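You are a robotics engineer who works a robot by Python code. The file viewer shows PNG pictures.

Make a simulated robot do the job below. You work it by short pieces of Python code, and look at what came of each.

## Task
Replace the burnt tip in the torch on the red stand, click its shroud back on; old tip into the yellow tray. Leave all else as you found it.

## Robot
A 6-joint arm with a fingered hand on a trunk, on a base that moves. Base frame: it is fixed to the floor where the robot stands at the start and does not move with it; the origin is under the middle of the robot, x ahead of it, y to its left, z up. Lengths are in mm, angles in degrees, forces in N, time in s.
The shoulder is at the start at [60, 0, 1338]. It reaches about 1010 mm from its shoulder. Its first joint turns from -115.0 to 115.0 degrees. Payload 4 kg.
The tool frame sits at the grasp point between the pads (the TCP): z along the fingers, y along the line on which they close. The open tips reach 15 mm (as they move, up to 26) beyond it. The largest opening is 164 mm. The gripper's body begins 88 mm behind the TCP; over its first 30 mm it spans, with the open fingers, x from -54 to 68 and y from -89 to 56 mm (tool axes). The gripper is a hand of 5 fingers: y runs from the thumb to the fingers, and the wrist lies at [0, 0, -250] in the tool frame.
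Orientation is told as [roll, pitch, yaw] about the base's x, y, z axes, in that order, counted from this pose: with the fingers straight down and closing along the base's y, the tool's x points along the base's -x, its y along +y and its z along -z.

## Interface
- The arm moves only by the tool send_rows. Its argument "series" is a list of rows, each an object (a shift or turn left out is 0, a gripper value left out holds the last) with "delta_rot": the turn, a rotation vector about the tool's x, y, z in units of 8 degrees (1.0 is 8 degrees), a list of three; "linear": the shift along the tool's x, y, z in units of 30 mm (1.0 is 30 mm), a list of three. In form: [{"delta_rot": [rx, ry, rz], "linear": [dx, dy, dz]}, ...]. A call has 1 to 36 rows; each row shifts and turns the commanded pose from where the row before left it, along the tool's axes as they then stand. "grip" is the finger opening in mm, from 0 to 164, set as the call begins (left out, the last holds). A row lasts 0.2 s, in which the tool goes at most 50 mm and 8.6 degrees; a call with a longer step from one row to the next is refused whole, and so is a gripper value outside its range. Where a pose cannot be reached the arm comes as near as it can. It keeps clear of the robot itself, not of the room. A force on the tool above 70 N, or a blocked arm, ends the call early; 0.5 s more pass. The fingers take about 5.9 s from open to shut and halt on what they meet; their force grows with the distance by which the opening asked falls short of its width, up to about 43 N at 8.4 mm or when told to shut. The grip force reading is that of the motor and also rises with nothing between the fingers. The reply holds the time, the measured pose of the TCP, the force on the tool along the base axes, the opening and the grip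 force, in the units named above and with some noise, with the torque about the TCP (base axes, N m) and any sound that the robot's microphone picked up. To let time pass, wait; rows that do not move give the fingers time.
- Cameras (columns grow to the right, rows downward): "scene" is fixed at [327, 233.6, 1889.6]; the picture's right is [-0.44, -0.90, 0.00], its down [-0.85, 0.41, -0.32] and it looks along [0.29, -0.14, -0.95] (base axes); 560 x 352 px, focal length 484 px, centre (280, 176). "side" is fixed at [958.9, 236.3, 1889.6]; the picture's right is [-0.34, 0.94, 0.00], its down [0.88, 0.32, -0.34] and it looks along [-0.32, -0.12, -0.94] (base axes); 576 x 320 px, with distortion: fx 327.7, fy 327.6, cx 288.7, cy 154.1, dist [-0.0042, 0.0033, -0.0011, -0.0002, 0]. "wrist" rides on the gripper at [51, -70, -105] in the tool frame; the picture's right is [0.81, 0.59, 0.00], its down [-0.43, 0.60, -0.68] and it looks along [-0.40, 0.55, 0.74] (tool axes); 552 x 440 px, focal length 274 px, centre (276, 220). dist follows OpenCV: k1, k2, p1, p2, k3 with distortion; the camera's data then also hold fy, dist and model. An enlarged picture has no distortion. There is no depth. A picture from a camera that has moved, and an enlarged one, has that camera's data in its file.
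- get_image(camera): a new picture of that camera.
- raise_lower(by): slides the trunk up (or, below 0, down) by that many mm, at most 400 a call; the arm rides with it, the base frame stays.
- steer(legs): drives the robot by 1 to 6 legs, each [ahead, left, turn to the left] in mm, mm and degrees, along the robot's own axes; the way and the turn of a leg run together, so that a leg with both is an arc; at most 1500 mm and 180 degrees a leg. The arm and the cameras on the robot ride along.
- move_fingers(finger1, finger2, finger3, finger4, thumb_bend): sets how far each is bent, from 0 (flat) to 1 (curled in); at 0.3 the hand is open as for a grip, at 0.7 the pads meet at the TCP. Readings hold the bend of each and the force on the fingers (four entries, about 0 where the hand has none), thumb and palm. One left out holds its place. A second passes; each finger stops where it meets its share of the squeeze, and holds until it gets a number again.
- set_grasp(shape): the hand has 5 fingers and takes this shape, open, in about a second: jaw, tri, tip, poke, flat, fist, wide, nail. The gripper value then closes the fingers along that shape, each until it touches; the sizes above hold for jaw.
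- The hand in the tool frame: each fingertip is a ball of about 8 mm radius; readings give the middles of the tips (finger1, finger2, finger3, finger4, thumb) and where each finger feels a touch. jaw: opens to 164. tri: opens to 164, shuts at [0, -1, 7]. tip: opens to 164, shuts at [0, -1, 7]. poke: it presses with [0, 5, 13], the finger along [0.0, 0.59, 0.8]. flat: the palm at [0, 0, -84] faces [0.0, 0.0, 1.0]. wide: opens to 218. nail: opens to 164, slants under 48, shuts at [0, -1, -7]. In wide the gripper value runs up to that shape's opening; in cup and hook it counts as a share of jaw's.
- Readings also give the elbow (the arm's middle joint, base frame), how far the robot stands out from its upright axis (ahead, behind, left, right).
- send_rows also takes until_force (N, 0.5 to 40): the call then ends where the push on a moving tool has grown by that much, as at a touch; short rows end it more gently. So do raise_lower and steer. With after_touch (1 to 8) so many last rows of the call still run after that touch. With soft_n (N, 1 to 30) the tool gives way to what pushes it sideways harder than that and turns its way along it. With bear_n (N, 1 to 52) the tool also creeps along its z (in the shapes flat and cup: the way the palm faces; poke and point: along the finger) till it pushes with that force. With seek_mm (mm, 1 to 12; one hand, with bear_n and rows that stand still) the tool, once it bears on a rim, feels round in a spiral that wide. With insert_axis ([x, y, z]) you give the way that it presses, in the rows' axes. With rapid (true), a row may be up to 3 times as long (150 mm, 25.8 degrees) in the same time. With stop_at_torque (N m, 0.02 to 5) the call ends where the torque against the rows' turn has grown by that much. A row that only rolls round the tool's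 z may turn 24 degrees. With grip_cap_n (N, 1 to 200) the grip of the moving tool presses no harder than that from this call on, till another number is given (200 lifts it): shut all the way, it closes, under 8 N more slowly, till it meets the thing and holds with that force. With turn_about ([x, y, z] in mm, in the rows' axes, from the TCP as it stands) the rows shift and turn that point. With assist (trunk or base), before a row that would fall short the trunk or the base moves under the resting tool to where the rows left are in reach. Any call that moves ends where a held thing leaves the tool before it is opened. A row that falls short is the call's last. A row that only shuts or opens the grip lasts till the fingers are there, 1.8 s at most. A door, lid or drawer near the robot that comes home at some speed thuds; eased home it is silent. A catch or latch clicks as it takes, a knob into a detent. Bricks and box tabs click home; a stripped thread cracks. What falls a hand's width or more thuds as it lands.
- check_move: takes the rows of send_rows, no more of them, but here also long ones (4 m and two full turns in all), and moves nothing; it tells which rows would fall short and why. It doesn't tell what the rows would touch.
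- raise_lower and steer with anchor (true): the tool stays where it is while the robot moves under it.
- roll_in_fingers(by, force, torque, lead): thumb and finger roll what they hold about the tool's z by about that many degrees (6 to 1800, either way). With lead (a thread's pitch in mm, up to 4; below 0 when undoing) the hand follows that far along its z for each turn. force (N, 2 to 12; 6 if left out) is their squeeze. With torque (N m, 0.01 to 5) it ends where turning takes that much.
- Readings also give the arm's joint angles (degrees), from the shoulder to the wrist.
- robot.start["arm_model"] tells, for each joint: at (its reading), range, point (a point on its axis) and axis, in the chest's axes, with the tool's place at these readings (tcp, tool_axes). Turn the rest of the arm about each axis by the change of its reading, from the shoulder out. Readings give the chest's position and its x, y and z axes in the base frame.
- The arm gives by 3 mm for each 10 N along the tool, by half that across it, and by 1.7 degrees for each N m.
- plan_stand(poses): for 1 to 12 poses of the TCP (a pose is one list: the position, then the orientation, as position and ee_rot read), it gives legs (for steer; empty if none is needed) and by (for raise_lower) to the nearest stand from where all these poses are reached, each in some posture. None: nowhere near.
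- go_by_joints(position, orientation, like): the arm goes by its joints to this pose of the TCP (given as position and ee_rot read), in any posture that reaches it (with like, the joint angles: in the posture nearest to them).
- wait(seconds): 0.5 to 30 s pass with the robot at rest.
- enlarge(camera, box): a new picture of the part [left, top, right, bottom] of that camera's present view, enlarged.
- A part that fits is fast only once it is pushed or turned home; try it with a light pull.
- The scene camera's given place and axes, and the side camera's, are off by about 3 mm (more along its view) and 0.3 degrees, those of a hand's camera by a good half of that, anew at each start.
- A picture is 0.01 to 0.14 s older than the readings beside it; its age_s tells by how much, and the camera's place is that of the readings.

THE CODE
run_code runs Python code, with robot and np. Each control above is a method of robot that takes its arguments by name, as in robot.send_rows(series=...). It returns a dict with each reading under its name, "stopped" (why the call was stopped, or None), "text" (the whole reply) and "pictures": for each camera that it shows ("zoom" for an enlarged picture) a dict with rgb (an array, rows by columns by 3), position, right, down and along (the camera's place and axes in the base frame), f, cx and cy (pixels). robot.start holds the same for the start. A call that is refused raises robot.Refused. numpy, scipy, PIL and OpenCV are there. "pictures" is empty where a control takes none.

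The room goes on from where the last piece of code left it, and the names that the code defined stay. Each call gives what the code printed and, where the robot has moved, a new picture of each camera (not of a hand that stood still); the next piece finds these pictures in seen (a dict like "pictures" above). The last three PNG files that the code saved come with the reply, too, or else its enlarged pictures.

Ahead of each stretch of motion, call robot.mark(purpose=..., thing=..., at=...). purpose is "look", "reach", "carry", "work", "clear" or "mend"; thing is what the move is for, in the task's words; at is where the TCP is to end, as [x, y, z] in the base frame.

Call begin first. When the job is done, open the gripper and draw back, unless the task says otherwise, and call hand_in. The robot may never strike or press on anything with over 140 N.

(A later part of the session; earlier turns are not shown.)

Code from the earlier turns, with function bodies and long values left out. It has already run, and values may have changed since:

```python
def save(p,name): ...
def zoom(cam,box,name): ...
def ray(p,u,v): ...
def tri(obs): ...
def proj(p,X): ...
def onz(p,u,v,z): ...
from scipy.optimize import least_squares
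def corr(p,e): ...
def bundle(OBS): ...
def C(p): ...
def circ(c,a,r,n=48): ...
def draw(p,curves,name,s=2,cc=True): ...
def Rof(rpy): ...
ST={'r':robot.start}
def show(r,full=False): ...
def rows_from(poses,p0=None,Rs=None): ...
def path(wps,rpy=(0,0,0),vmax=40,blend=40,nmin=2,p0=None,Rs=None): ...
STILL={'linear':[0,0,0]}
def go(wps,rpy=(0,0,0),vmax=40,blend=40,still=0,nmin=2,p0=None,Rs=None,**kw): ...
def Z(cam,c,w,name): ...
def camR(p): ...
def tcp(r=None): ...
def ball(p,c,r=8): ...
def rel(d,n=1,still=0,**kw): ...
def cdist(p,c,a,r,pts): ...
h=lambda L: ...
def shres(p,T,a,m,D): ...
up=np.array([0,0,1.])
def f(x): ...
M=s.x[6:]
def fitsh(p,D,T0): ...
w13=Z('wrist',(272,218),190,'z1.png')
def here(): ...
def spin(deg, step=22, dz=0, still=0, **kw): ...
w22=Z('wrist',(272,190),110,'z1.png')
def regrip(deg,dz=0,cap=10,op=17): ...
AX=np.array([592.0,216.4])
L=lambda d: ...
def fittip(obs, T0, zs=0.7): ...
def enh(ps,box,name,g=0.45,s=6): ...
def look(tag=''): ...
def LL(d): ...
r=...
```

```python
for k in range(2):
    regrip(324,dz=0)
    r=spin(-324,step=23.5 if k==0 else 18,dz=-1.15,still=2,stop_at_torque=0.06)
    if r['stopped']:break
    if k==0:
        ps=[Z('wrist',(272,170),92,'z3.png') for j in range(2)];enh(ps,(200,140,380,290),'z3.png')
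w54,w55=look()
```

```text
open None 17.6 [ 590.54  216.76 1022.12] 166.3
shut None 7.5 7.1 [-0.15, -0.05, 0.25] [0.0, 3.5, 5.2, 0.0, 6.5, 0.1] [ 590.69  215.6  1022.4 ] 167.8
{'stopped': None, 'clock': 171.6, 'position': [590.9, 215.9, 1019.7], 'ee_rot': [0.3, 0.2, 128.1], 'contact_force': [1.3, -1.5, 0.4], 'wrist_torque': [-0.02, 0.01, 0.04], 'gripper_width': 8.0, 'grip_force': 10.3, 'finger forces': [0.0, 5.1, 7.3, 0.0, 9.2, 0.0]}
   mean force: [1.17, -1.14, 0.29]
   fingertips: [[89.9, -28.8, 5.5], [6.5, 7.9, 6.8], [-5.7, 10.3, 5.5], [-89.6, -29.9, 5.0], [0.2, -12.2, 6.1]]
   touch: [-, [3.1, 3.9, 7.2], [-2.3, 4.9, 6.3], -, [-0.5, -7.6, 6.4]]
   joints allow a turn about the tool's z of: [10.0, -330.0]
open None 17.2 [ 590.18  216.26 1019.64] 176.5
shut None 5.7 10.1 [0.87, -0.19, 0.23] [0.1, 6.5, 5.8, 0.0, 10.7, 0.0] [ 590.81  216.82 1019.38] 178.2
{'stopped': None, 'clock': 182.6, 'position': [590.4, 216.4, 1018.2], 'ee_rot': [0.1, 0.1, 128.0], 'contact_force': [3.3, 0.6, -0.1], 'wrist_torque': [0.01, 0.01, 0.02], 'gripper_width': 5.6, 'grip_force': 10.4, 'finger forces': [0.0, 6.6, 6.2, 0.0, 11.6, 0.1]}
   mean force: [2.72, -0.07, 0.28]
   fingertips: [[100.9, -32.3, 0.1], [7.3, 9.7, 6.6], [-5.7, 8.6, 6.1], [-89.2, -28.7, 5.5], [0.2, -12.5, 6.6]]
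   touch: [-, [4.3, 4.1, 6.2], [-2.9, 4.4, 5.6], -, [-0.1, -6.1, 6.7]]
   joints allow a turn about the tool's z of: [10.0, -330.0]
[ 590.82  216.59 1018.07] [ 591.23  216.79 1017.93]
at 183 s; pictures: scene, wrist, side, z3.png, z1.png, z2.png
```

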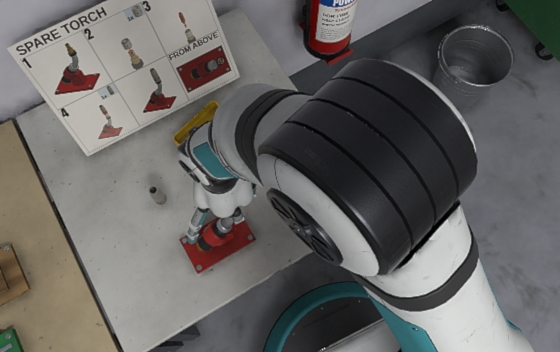

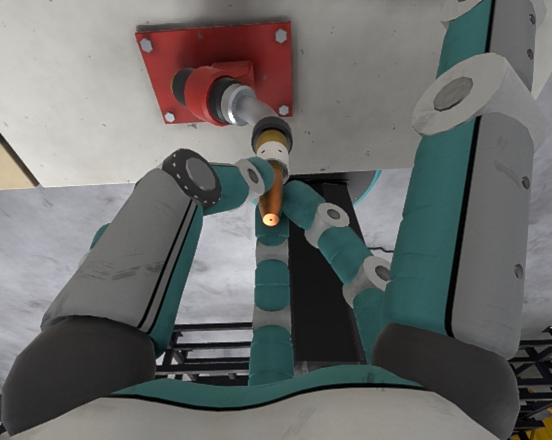

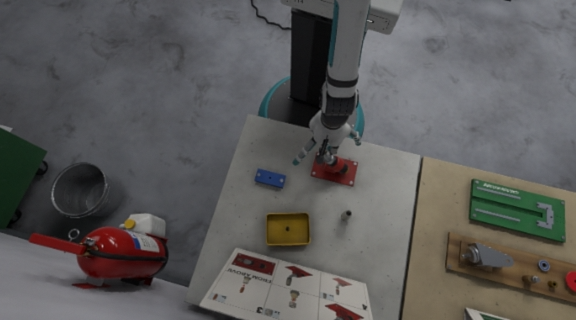

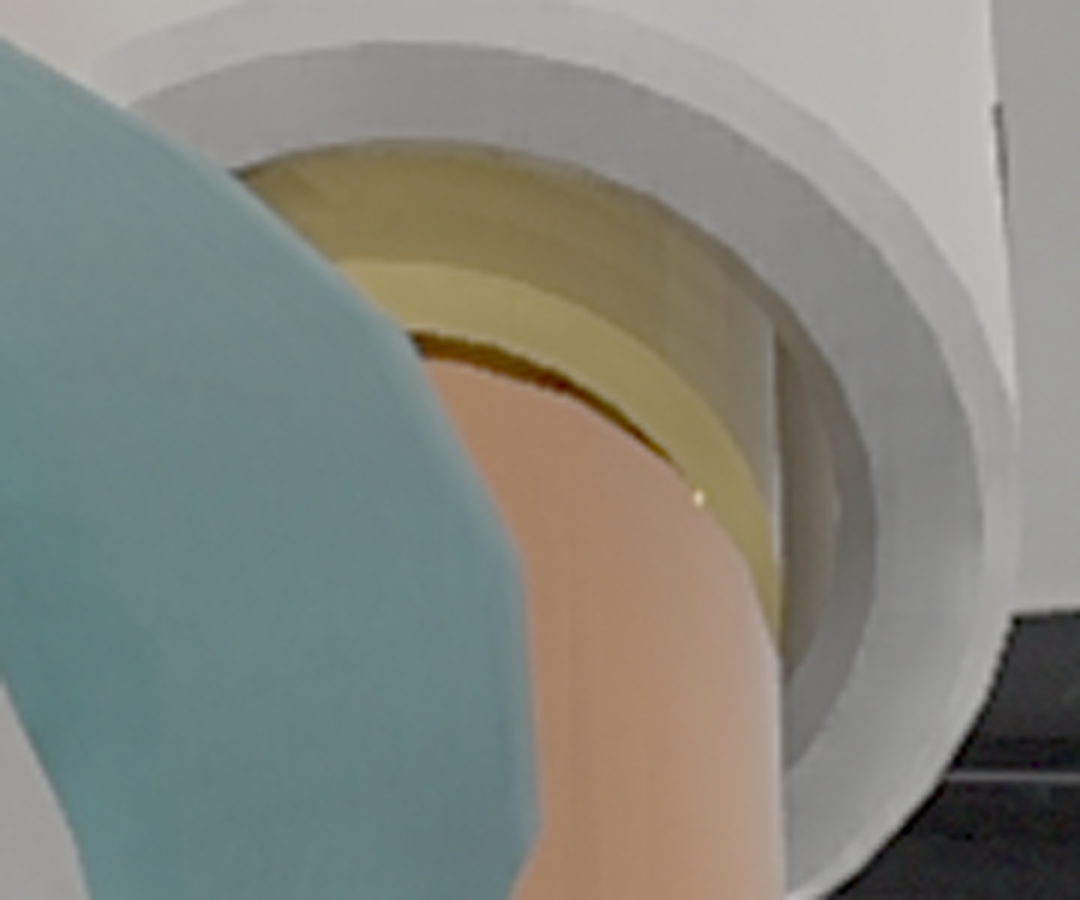

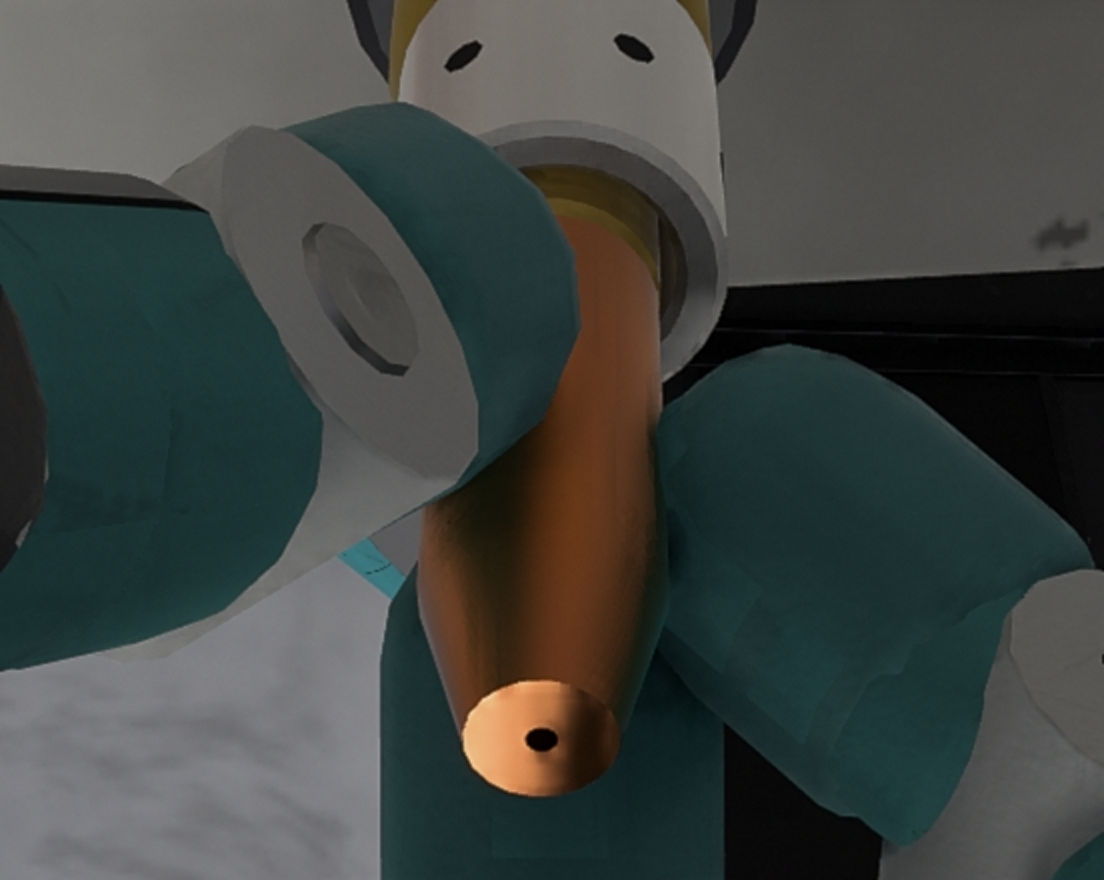

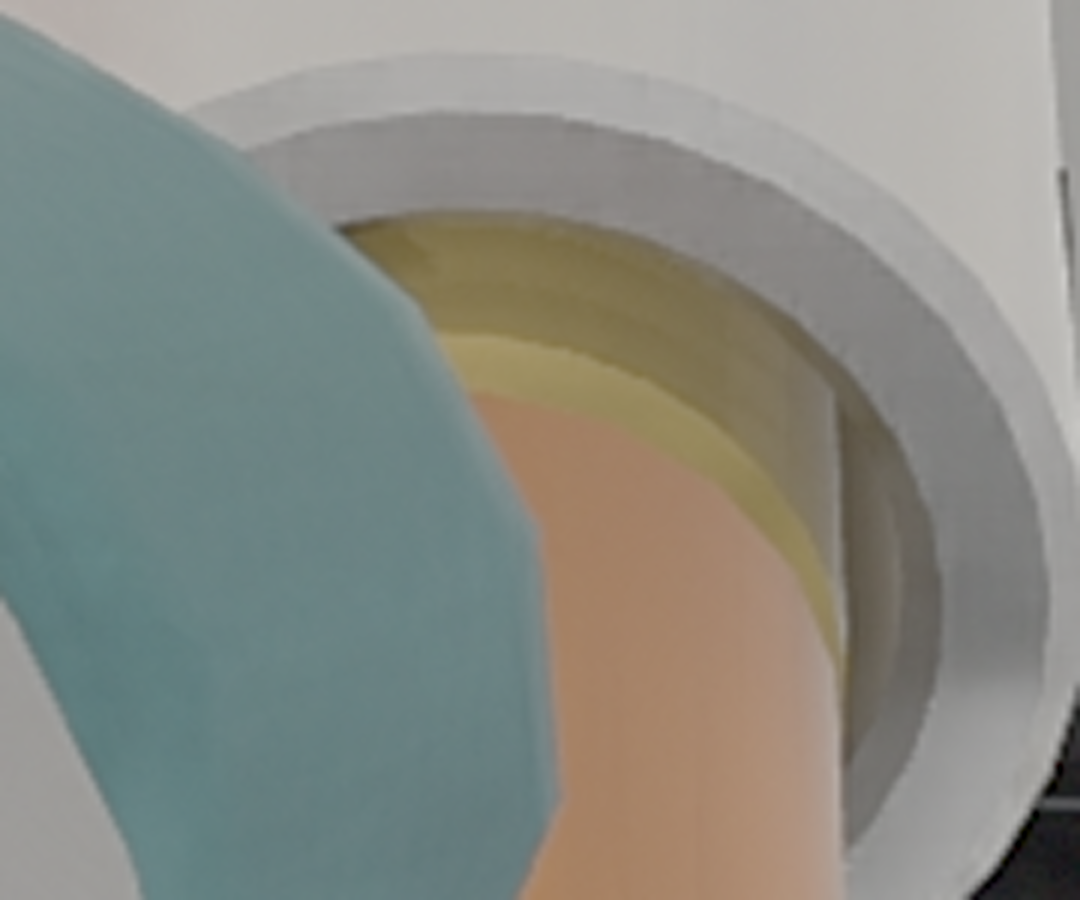

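```python
enh([w22],(205,45,355,170),'z3.png',s=7.18)
regrip(270,dz=0.3,cap=26)
w56=Z('wrist',(272,190),110,'z0.png')
r=spin(-260,step=8,dz=-0.6,still=2,stop_at_torque=0.08)
w57,w58=look()
enh([w22],(205,45,355,170),'z3.png',s=7.18)
```

```text
open None 16.6 [ 590.75  215.58 1018.59] 187.1
shut None 7.4 21.7 [-0.09, -0.25, 0.16] [0.1, 11.0, 11.7, 0.0, 19.0, 0.0] [ 591.12  215.45 1018.13] 188.6
{'stopped': 'stopped in row 25: the torque grew by the amount asked; the commanded pose is now the measured one', 'clock': 194.2, 'position': [590.9, 217.1, 1017.6], 'ee_rot': [0.0, -0.1, -150.3], 'contact_force': [1.2, 2.0, 0.0], 'wrist_torque': [0.04, 0.04, 0.12], 'gripper_width': 6.9, 'grip_force': 25.9, 'finger forces': [0.0, 16.8, 15.3, 0.0, 23.7, 0.1]}
   fingertips: [[88.8, -28.2, 5.1], [9.0, 5.9, 6.2], [-3.8, 9.6, 6.3], [-89.1, -28.9, 4.3], [-0.4, -9.6, 6.1]]
   touch: [-, [5.1, 4.2, 5.5], [-2.3, 6.0, 6.1], -, [0.0, -6.7, 6.0]]
   joints allow a turn about the tool's z of: [90.0, -250.0]
   stopped in row 25: the torque grew by the amount asked; the commanded pose is now the measured one
[ 591.38  217.27 1017.74] [ 591.86  217.43 1017.89]
at 194 s; pictures: scene, wrist, side, z1.png, z2.png, z3.png
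```

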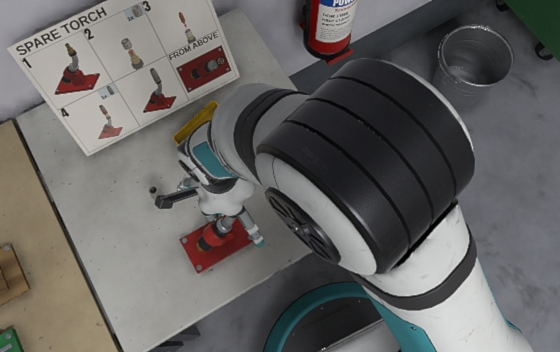

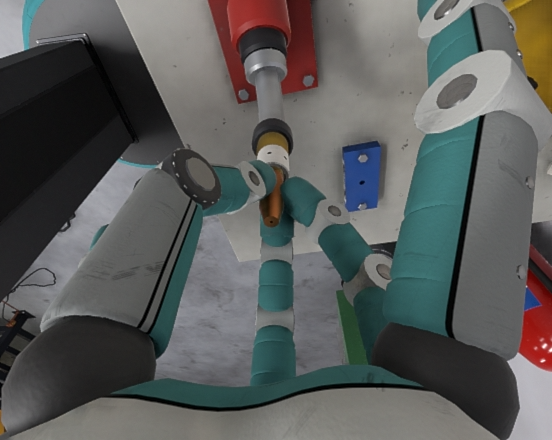

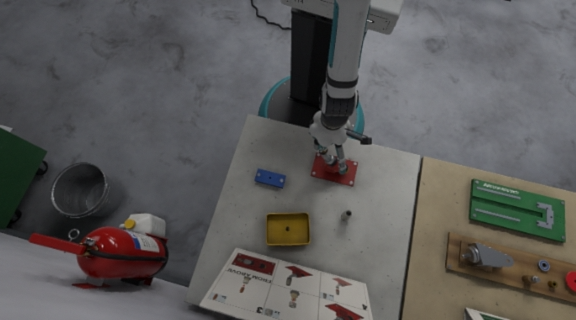

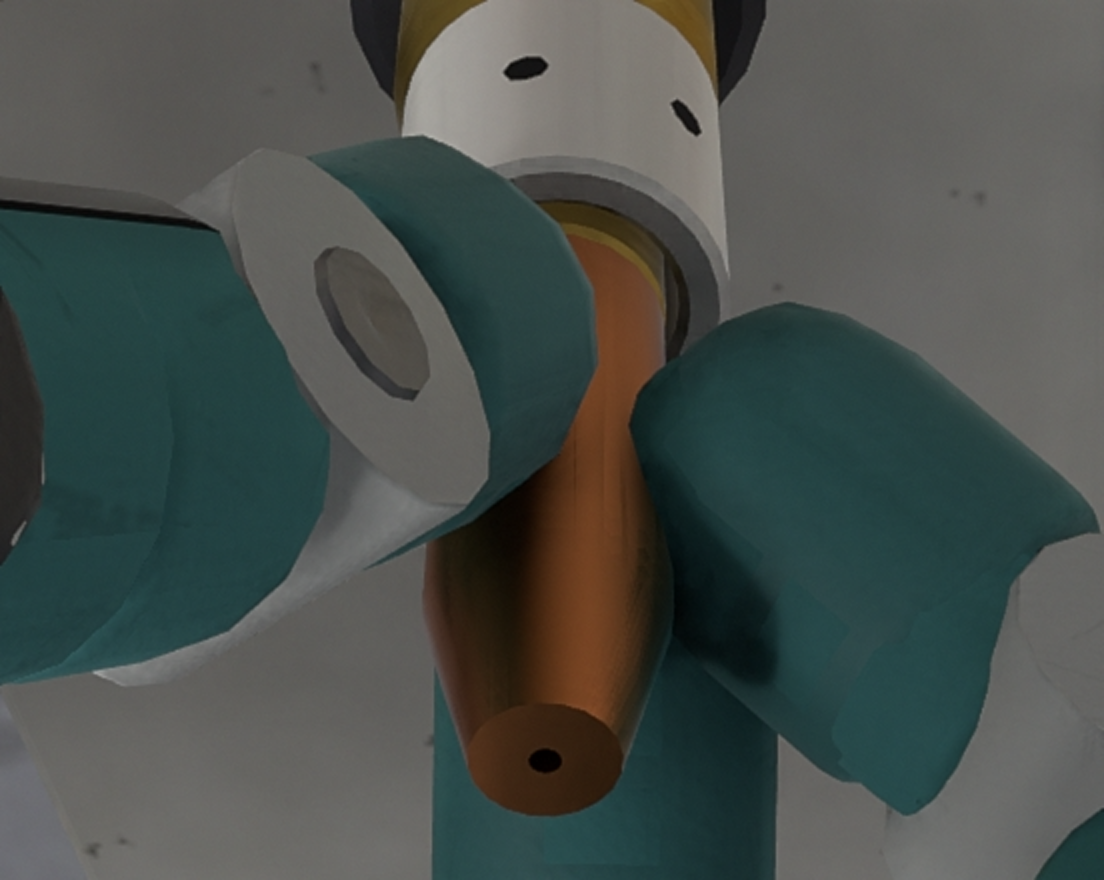

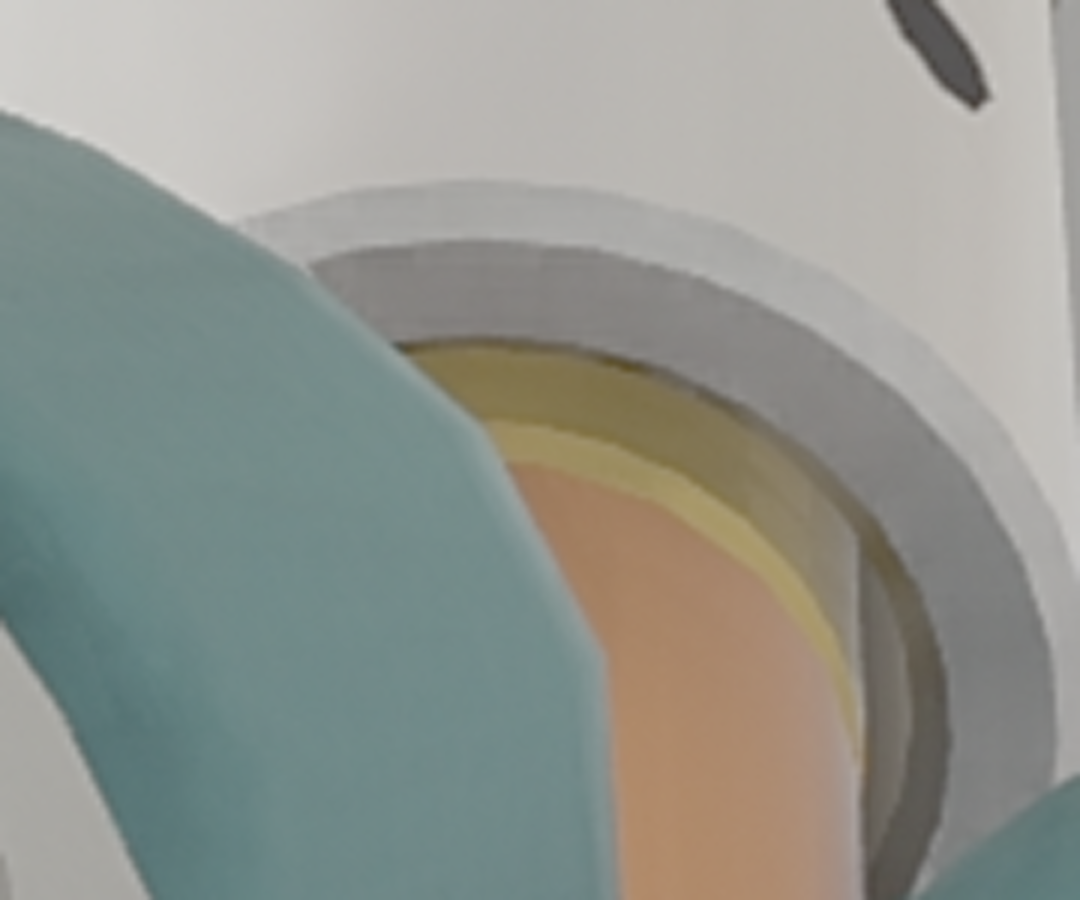

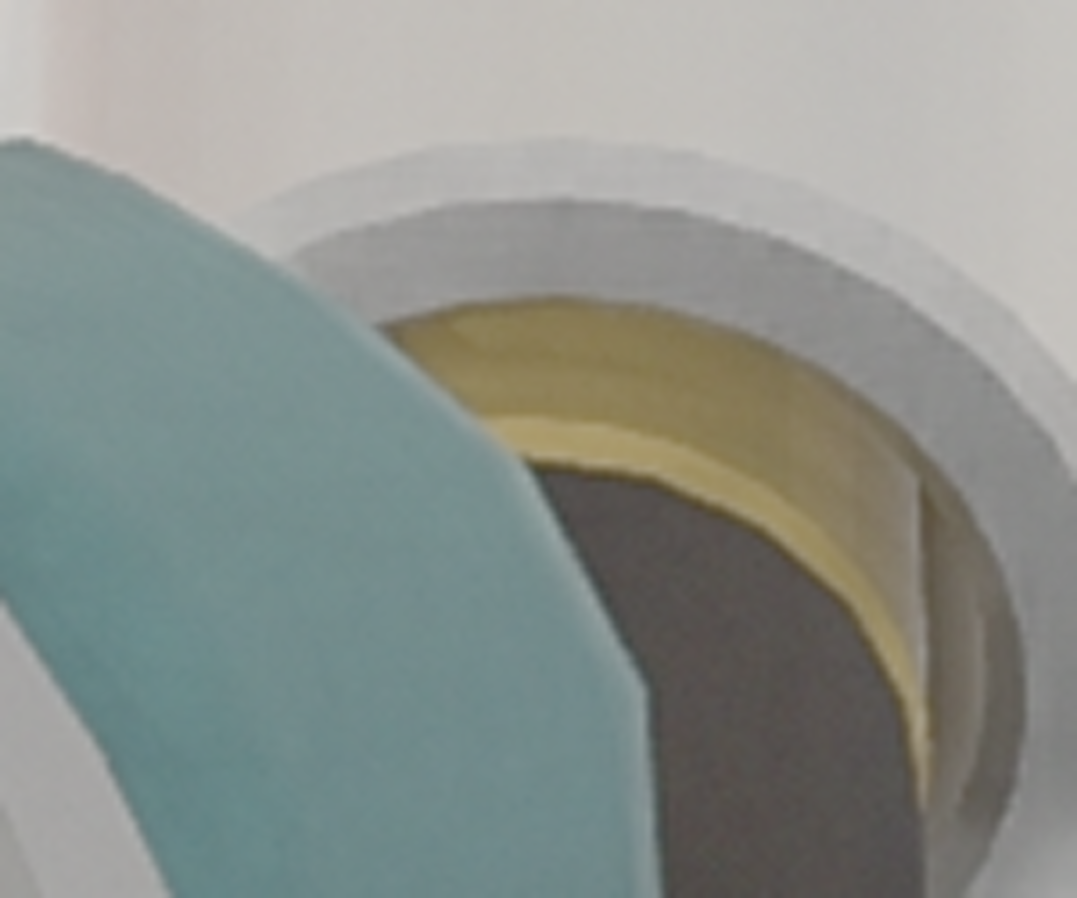

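```python
r=spin(-12,step=3,still=2,stop_at_torque=0.06)
w59,w60=look()
```

```text
{'stopped': 'stopped in row 3: the torque grew by the amount asked; the commanded pose is now the measured one', 'clock': 195.2, 'position': [594.8, 218.8, 1016.9], 'ee_rot': [0.1, 0.1, -154.0], 'contact_force': [6.5, 2.7, -0.1], 'wrist_torque': [-0.03, -0.03, 0.03], 'gripper_width': 7.6, 'grip_force': 26.5, 'finger forces': [0.1, 12.8, 19.8, 0.0, 21.3, 0.1]}
   fingertips: [[88.8, -28.2, 5.1], [4.1, 7.1, 5.2], [-7.9, 10.0, 6.4], [-89.1, -28.9, 4.3], [-0.4, -9.6, 6.1]]
   touch: [-, [0.0, 2.6, 4.9], [-5.5, 5.1, 5.8], -, [-2.1, -6.2, 6.2]]
   joints allow a turn about the tool's z of: [90.0, -250.0]
   stopped in row 3: the torque grew by the amount asked; the commanded pose is now the measured one
[ 595.38  218.36 1016.82] [ 595.97  217.92 1016.73]
at 195 s; pictures: scene, wrist, side, z1.png, z2.png
```

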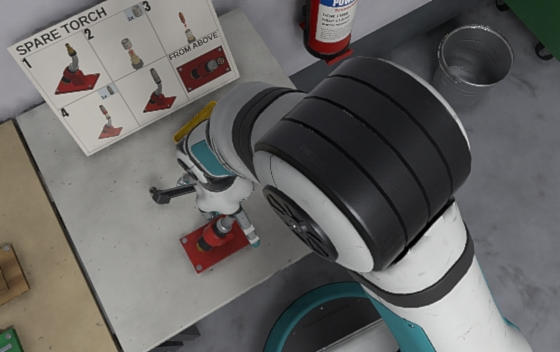

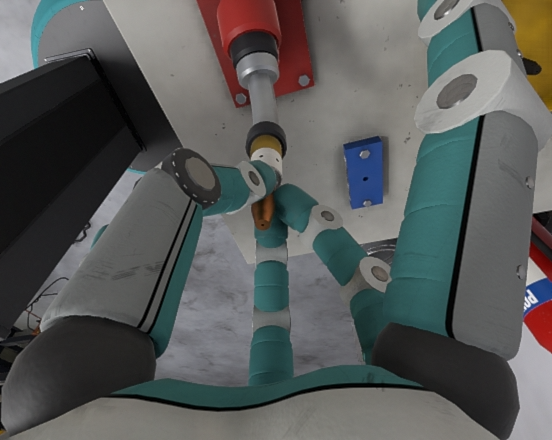

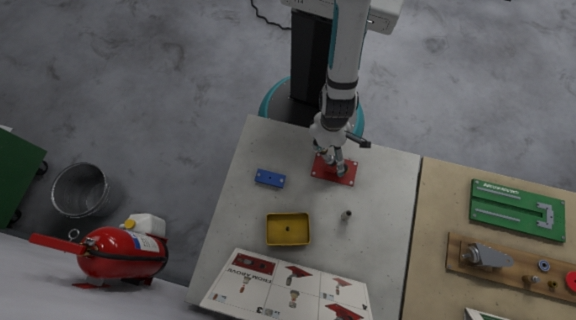

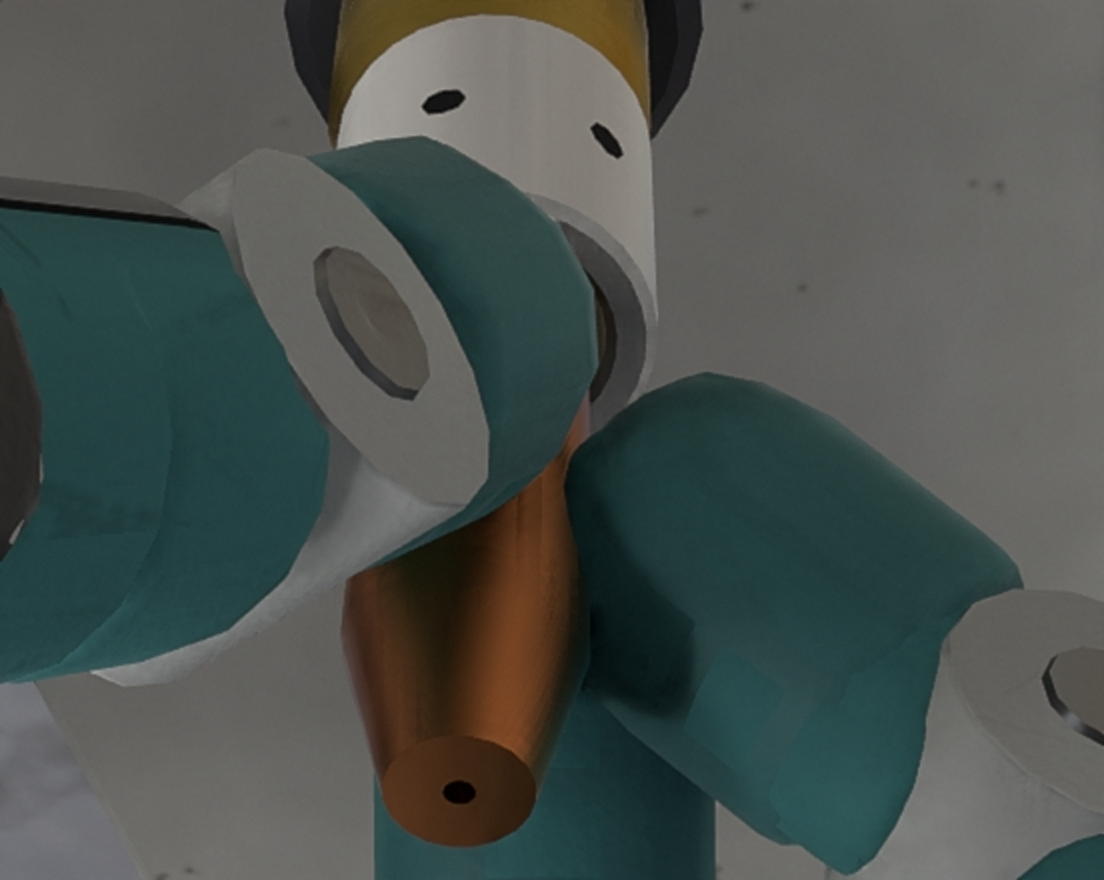

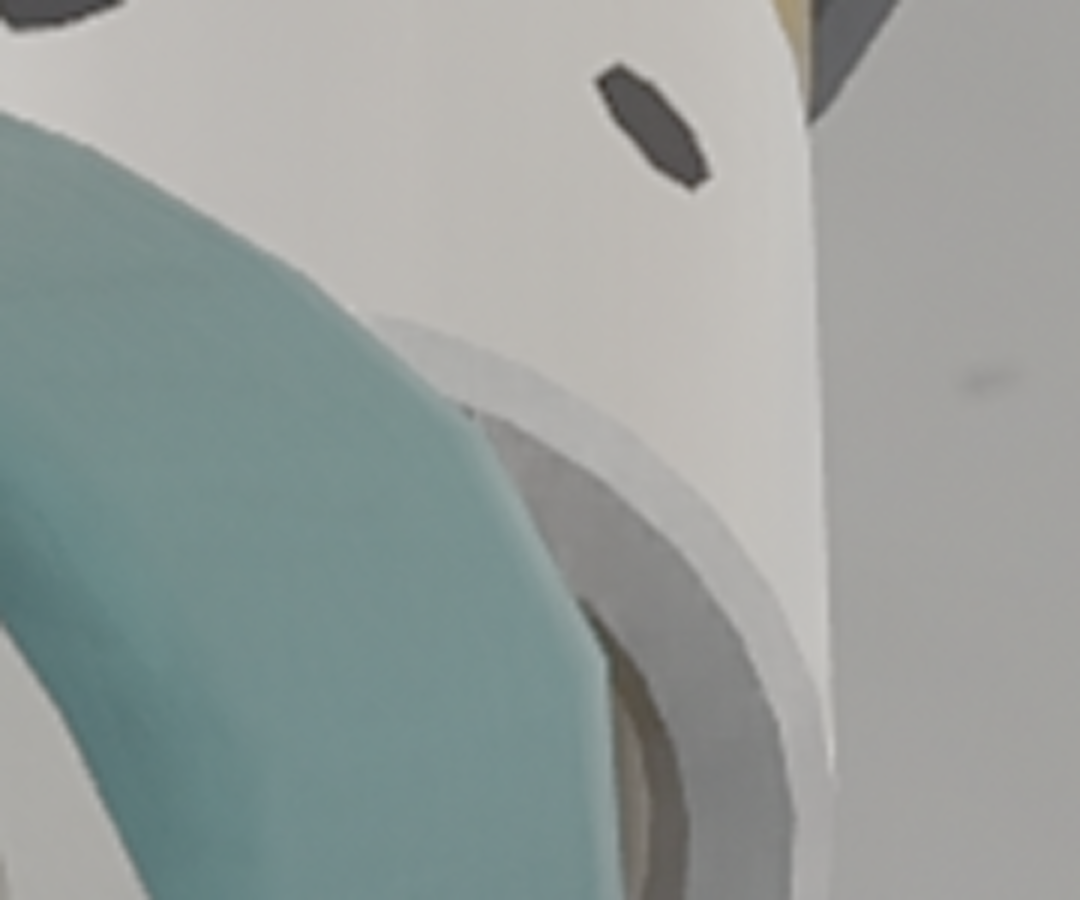

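```python
YW=(0,0,-154);ST['rpy']=YW
robot.mark(purpose='clear',thing='spare tip',at=[593,217,1075])
r=show(robot.send_rows(series=[STILL],grip=28))
r=go([[593,217,1075]],rpy=YW,vmax=24,p0=here())
w61=Z('wrist',(272,140),110,'z3.png')
robot.mark(purpose='reach',thing='shroud',at=[732.3,353,912])
r=show(robot.set_grasp(shape='jaw'))
r=go([[732.3,353,1075],[732.3,353,912]],rpy=YW,vmax=24,blend=80,p0=here(),grip=48,grip_cap_n=14,still=2)
print(here());w62=Z('wrist',(272,145),120,'z1.png')
```

```text
{'stopped': None, 'clock': 197.8, 'position': [595.3, 218.7, 1017.0], 'ee_rot': [0.2, 0.2, -154.1], 'contact_force': [-0.4, 0.1, 0.1], 'wrist_torque': [-0.01, 0.01, 0.0], 'gripper_width': 28.5, 'grip_force': 0.0, 'finger forces': [0.1, 0.0, 0.0, 0.1, 0.0, 0.1]}
   mean force: [3.72, 0.74, -0.45]
   fingertips: [[111.8, -36.3, -10.3], [12.3, 18.9, 5.6], [-13.3, 18.5, 6.4], [-113.1, -36.2, -10.8], [0.2, -22.8, 5.8]]
   joints allow a turn about the tool's z of: [90.0, -250.0]
{'stopped': None, 'clock': 199.0, 'position': [590.1, 216.7, 1075.5], 'ee_rot': [-0.3, -0.2, -154.1], 'contact_force': [0.3, -0.3, 0.4], 'wrist_torque': [0.01, -0.02, -0.03], 'gripper_width': 28.3, 'grip_force': 0.1, 'finger forces': [0.0, 0.0, 0.0, 0.0, 0.0, 0.1]}
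   fingertips: [[111.8, -36.3, -10.3], [12.3, 18.9, 5.6], [-13.3, 18.5, 6.4], [-112.4, -36.5, -10.1], [0.2, -22.8, 5.8]]
   joints allow a turn about the tool's z of: [90.0, -250.0]
{'stopped': None, 'clock': 199.9, 'position': [590.1, 216.8, 1075.3], 'ee_rot': [-0.2, -0.2, -154.1], 'contact_force': [-0.4, 0.9, 0.1], 'wrist_torque': [0.0, 0.0, 0.02], 'gripper_width': 156.6, 'grip_force': 0.1, 'finger forces': [0.0, 0.1, 0.1, 0.0, 0.0, 0.0]}
   fingertips: [[85.7, -28.3, 6.4], [51.6, 71.6, 6.5], [-52.0, 71.7, 7.4], [-85.5, -28.0, 6.8], [-0.3, -89.5, 7.9]]
{'stopped': None, 'clock': 204.3, 'position': [730.8, 352.6, 911.5], 'ee_rot': [0.1, -0.1, -153.6], 'contact_force': [-0.7, 0.3, 0.1], 'wrist_torque': [0.03, 0.0, -0.02], 'gripper_width': 47.5, 'grip_force': 0.0, 'finger forces': [0.1, 0.1, 0.0, 0.0, 0.0, 0.1]}
   mean force: [0.17, -0.15, 0.42]
   fingertips: [[30.0, -10.0, 6.9], [17.7, 26.5, 6.2], [-18.0, 25.8, 7.3], [-29.9, -9.1, 6.3], [-0.1, -32.0, 7.4]]
   joints allow a turn about the tool's z of: [80.0, -260.0]
[731.27 352.68 911.8 ]
at 204 s; pictures: scene, wrist, side, z3.png, z1.png
```

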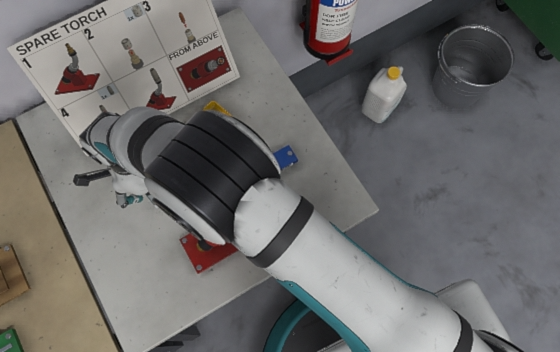

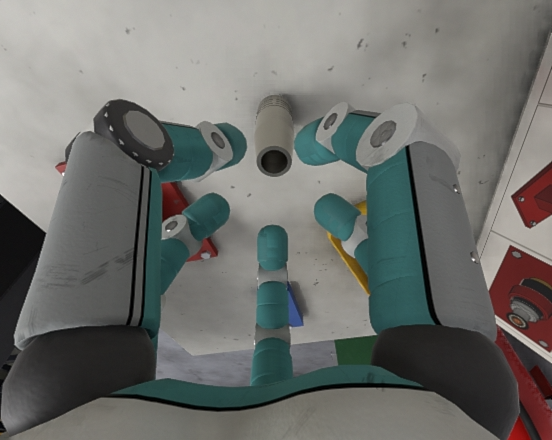

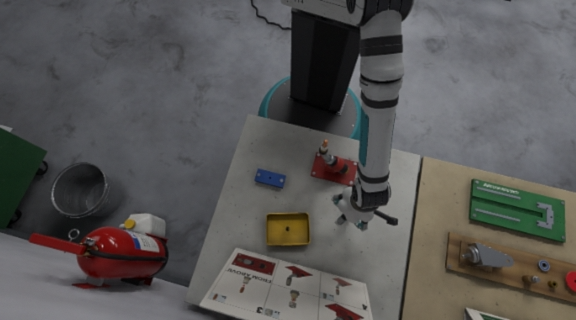

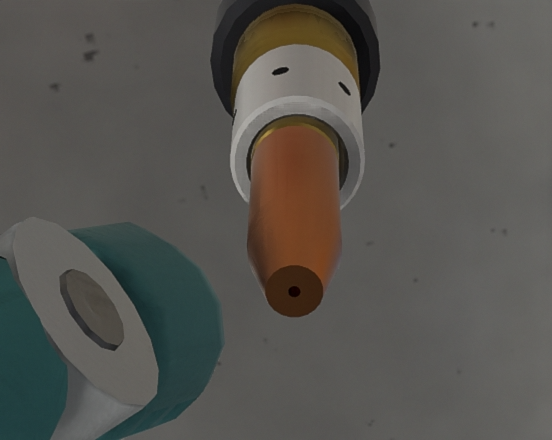

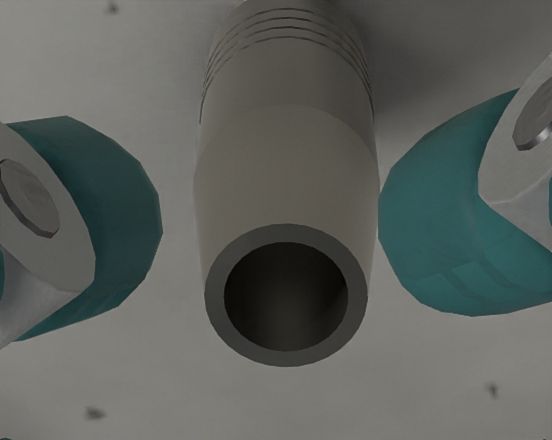

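```python
print(tri([(C(w62),286,295.5),(C(w13),269,331)]))
S=onz(C(w62),286,295.5,874.8);print(S)
robot.mark(purpose='reach',thing='shroud',at=[S[0],S[1],837.5])
r=go([[S[0],S[1],837.5]],rpy=YW,vmax=17,p0=tcp(),grip=38,still=2)
print(here());w63=Z('wrist',(272,210),200,'z1.png')
```

```text
(array([732.44, 352.64, 874.45]), array([0.25, 0.25]))
[732.69 352.7  874.8 ]
{'stopped': None, 'clock': 206.2, 'position': [730.7, 354.0, 835.8], 'ee_rot': [0.1, -0.3, -154.2], 'contact_force': [0.9, 0.4, 0.1], 'wrist_torque': [0.01, -0.04, 0.01], 'gripper_width': 38.2, 'grip_force': 0.1, 'finger forces': [0.0, 0.1, 0.0, 0.1, 0.0, 0.1]}
   mean force: [0.23, -0.13, -0.01]
   fingertips: [[25.1, -7.7, 7.1], [16.2, 21.8, 5.9], [-16.4, 22.6, 6.1], [-25.2, -8.6, 5.8], [-0.1, -27.2, 7.3]]
   joints allow a turn about the tool's z of: [80.0, -260.0]
[731.06 352.83 836.09]
at 206 s; pictures: scene, wrist, side, z1.png
```

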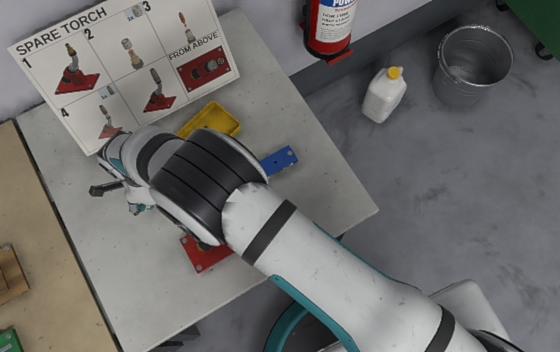

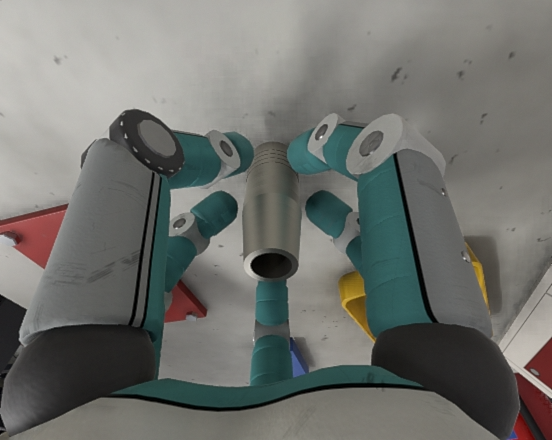

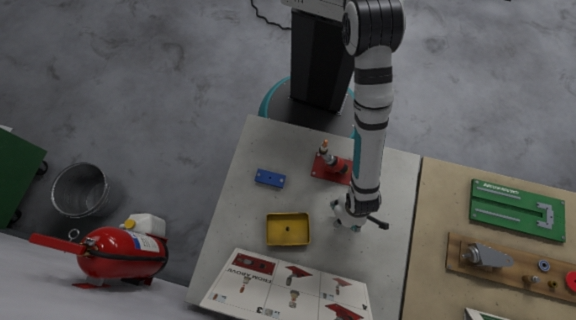

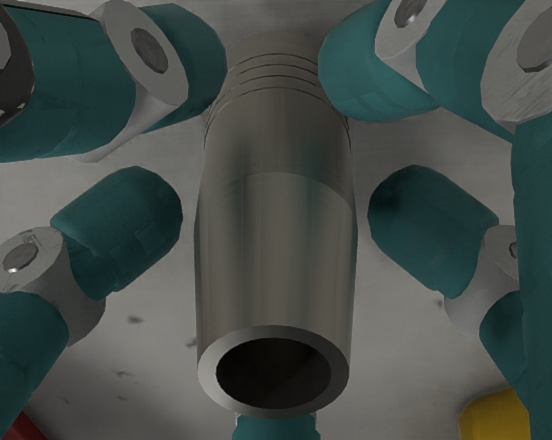

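```python
r=show(robot.send_rows(series=[STILL]*2,grip=0,grip_cap_n=14))
G2=here();print(G2);w64=Z('wrist',(272,210),200,'z1.png')
ff=r['finger forces'][:5]
if min(ff)>4:
    robot.mark(purpose='carry',thing='shroud',at=[*AX,1078])
    r=go([[G2[0],G2[1],1105],[*AX,1105],[*AX,1078]],rpy=YW,vmax=32,blend=60,p0=G2,still=2)
    print(here());w65=Z('wrist',(272,210),200,'z2.png');draw(w65,[],'z2.png');w66=Z('wrist',(272,140),92,'z3.png')
```

```text
{'stopped': None, 'clock': 207.8, 'position': [730.8, 354.1, 836.0], 'ee_rot': [0.1, -0.2, -154.2], 'contact_force': [0.2, -0.1, -0.2], 'wrist_torque': [-0.03, 0.02, 0.0], 'gripper_width': 20.7, 'grip_force': 9.8, 'finger forces': [9.6, 9.4, 8.9, 7.7, 10.2, 0.1]}
   mean force: [0.0, 0.09, 0.1]
   fingertips: [[17.8, -4.7, 8.1], [11.1, 14.9, 6.5], [-11.5, 15.1, 6.1], [-18.0, -6.6, 6.2], [-0.1, -18.2, 6.7]]
   touch: [[12.0, -3.4, 6.9], [6.9, 11.7, 6.8], [-8.3, 11.0, 6.2], [-12.1, -3.8, 5.7], [0.2, -13.2, 7.0]]
   joints allow a turn about the tool's z of: [80.0, -260.0]
[731.19 352.92 836.3 ]
{'stopped': None, 'clock': 212.4, 'position': [593.2, 214.4, 1076.6], 'ee_rot': [-0.1, -0.1, -154.0], 'contact_force': [1.0, 0.4, -0.3], 'wrist_torque': [-0.01, 0.01, 0.01], 'gripper_width': 21.0, 'grip_force': 13.9, 'finger forces': [13.8, 13.5, 13.2, 11.2, 14.2, 0.0]}
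   mean force: [-0.02, -0.24, -1.33]
   fingertips: [[16.8, -4.8, 6.5], [11.1, 14.9, 6.5], [-10.3, 15.2, 5.6], [-17.4, -5.4, 6.5], [-0.1, -18.2, 6.7]]
   touch: [[12.0, -4.0, 6.4], [7.7, 10.7, 7.4], [-7.2, 11.2, 6.1], [-12.2, -3.6, 6.4], [0.7, -12.6, 6.3]]
   joints allow a turn about the tool's z of: [90.0, -250.0]
[ 593.29  214.35 1077.18]
at 212 s; pictures: scene, wrist, side, z1.png, z2.png, z3.png
```

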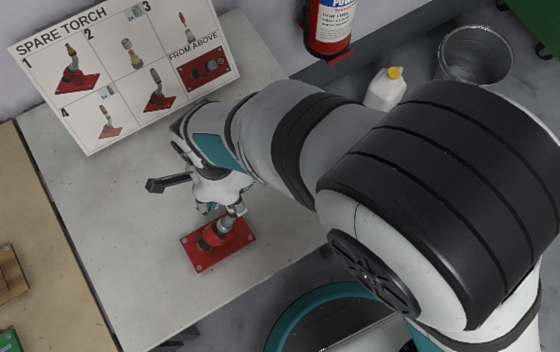

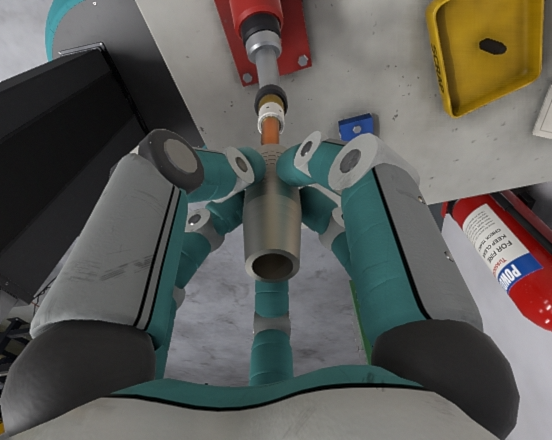

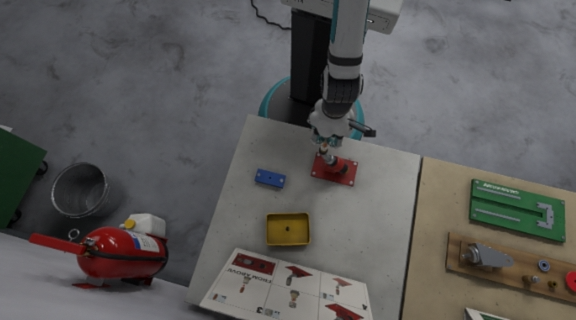

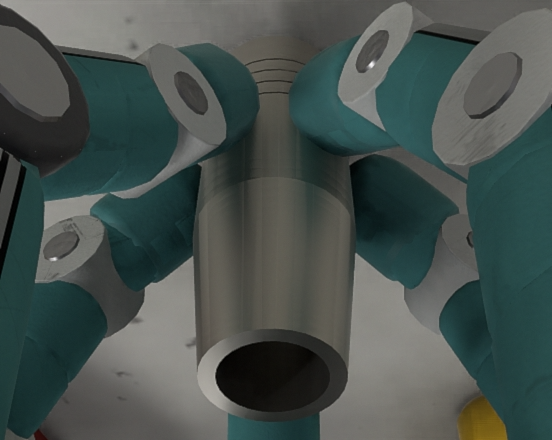

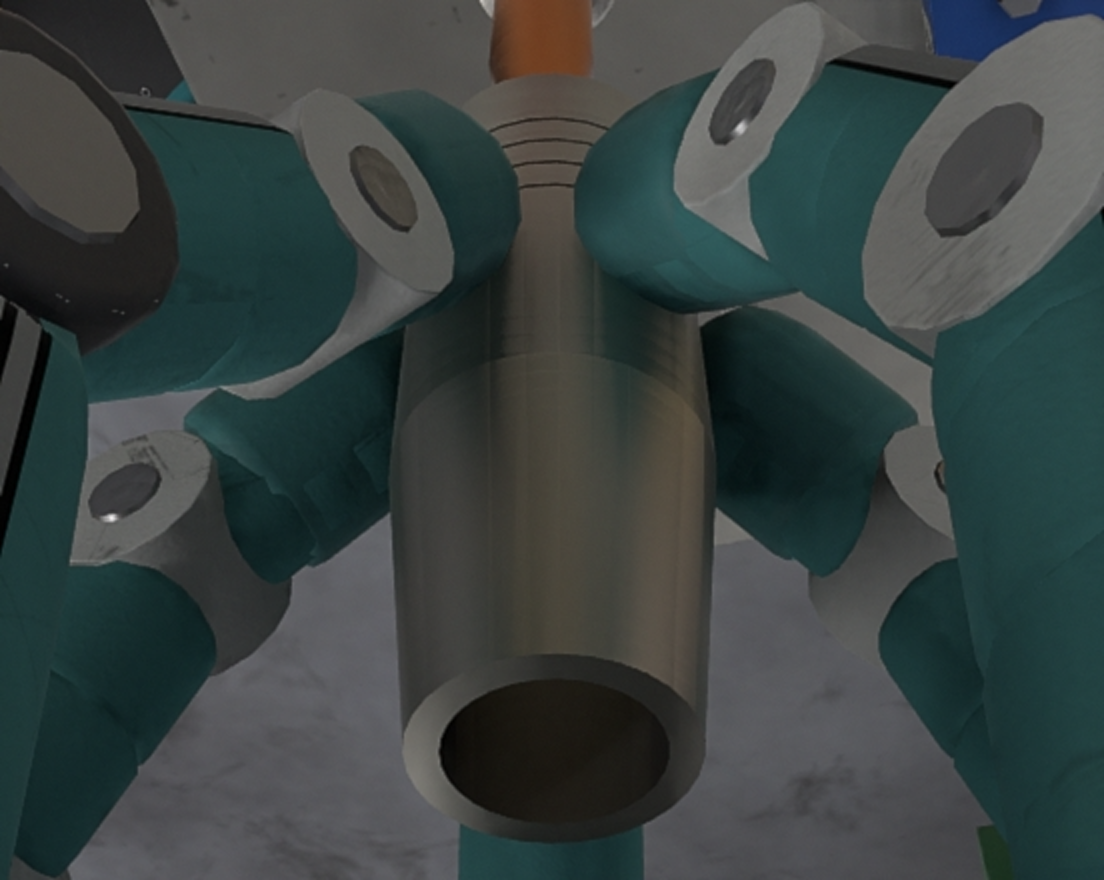

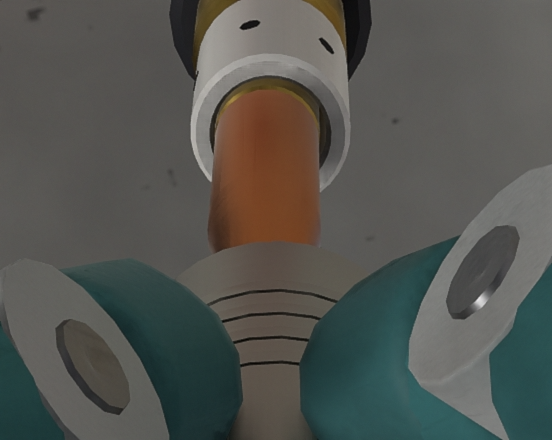

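```python
t0=tcp()
D65={'in':h([(440,750),(669,750),(555,679),(555,823)]),'out':h([(403,745),(706,745),(555,654),(555,843)]),'tap':h([(552,352),(390,490),(716,490)]),'bot':h([(550,74),(490,87),(612,88)])}
T65,a65=fitsh(C(w65),D65,t0+[0,0,38]);B=T65-a65*M[4];print(t0,'bottom',B)
def fitc(p,z,r,pts):
    s=least_squares(lambda x:cdist(C(p),[x[0],x[1],z],up,r,pts),AX);return s.x
Ax=fitc(w66,997.5,5.9,[(268,88),(235,98),(302,99)]);print('axis',Ax)
d=Ax-B[:2];print(d)
robot.mark(purpose='carry',thing='shroud',at=[*AX,1035])
if np.linalg.norm(d)<4:
    r=show(robot.send_rows(series=[LL([d[0],d[1],-4])]+[LL([0,0,-5])]*7+[LL([0,0,-3])]+[STILL]*2,until_force=4))
    print(here());w67=Z('wrist',(272,210),200,'z2.png');w68=Z('wrist',(272,140),92,'z3.png')
```

```text
fit [ 593.89  213.9  1117.59] [0.92 0.36] 2.5815934336443247 1.561027760097671
[ 593.38  214.29 1077.77] bottom [ 592.7   213.43 1043.52]
axis [591.96 216.61]
[-0.74  3.19]
{'stopped': None, 'clock': 214.8, 'position': [591.4, 220.8, 1035.3], 'ee_rot': [-0.2, 0.3, -153.9], 'contact_force': [0.2, -0.9, -0.9], 'wrist_torque': [-0.01, -0.02, 0.0], 'gripper_width': 21.0, 'grip_force': 14.1, 'finger forces': [13.7, 13.5, 13.2, 11.3, 14.4, 0.0]}
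   mean force: [-0.42, -0.17, -1.24]
   fingertips: [[17.2, -5.9, 7.2], [11.1, 14.9, 6.5], [-10.3, 15.2, 5.6], [-17.4, -5.4, 6.5], [-0.1, -18.2, 6.7]]
   touch: [[12.1, -3.6, 7.1], [7.8, 11.8, 7.0], [-6.9, 10.8, 6.3], [-12.0, -3.7, 5.2], [-0.9, -12.8, 7.1]]
   joints allow a turn about the tool's z of: [90.0, -250.0]
[ 591.6   220.18 1035.05]
at 215 s; pictures: scene, wrist, side, z2.png, z3.png
```

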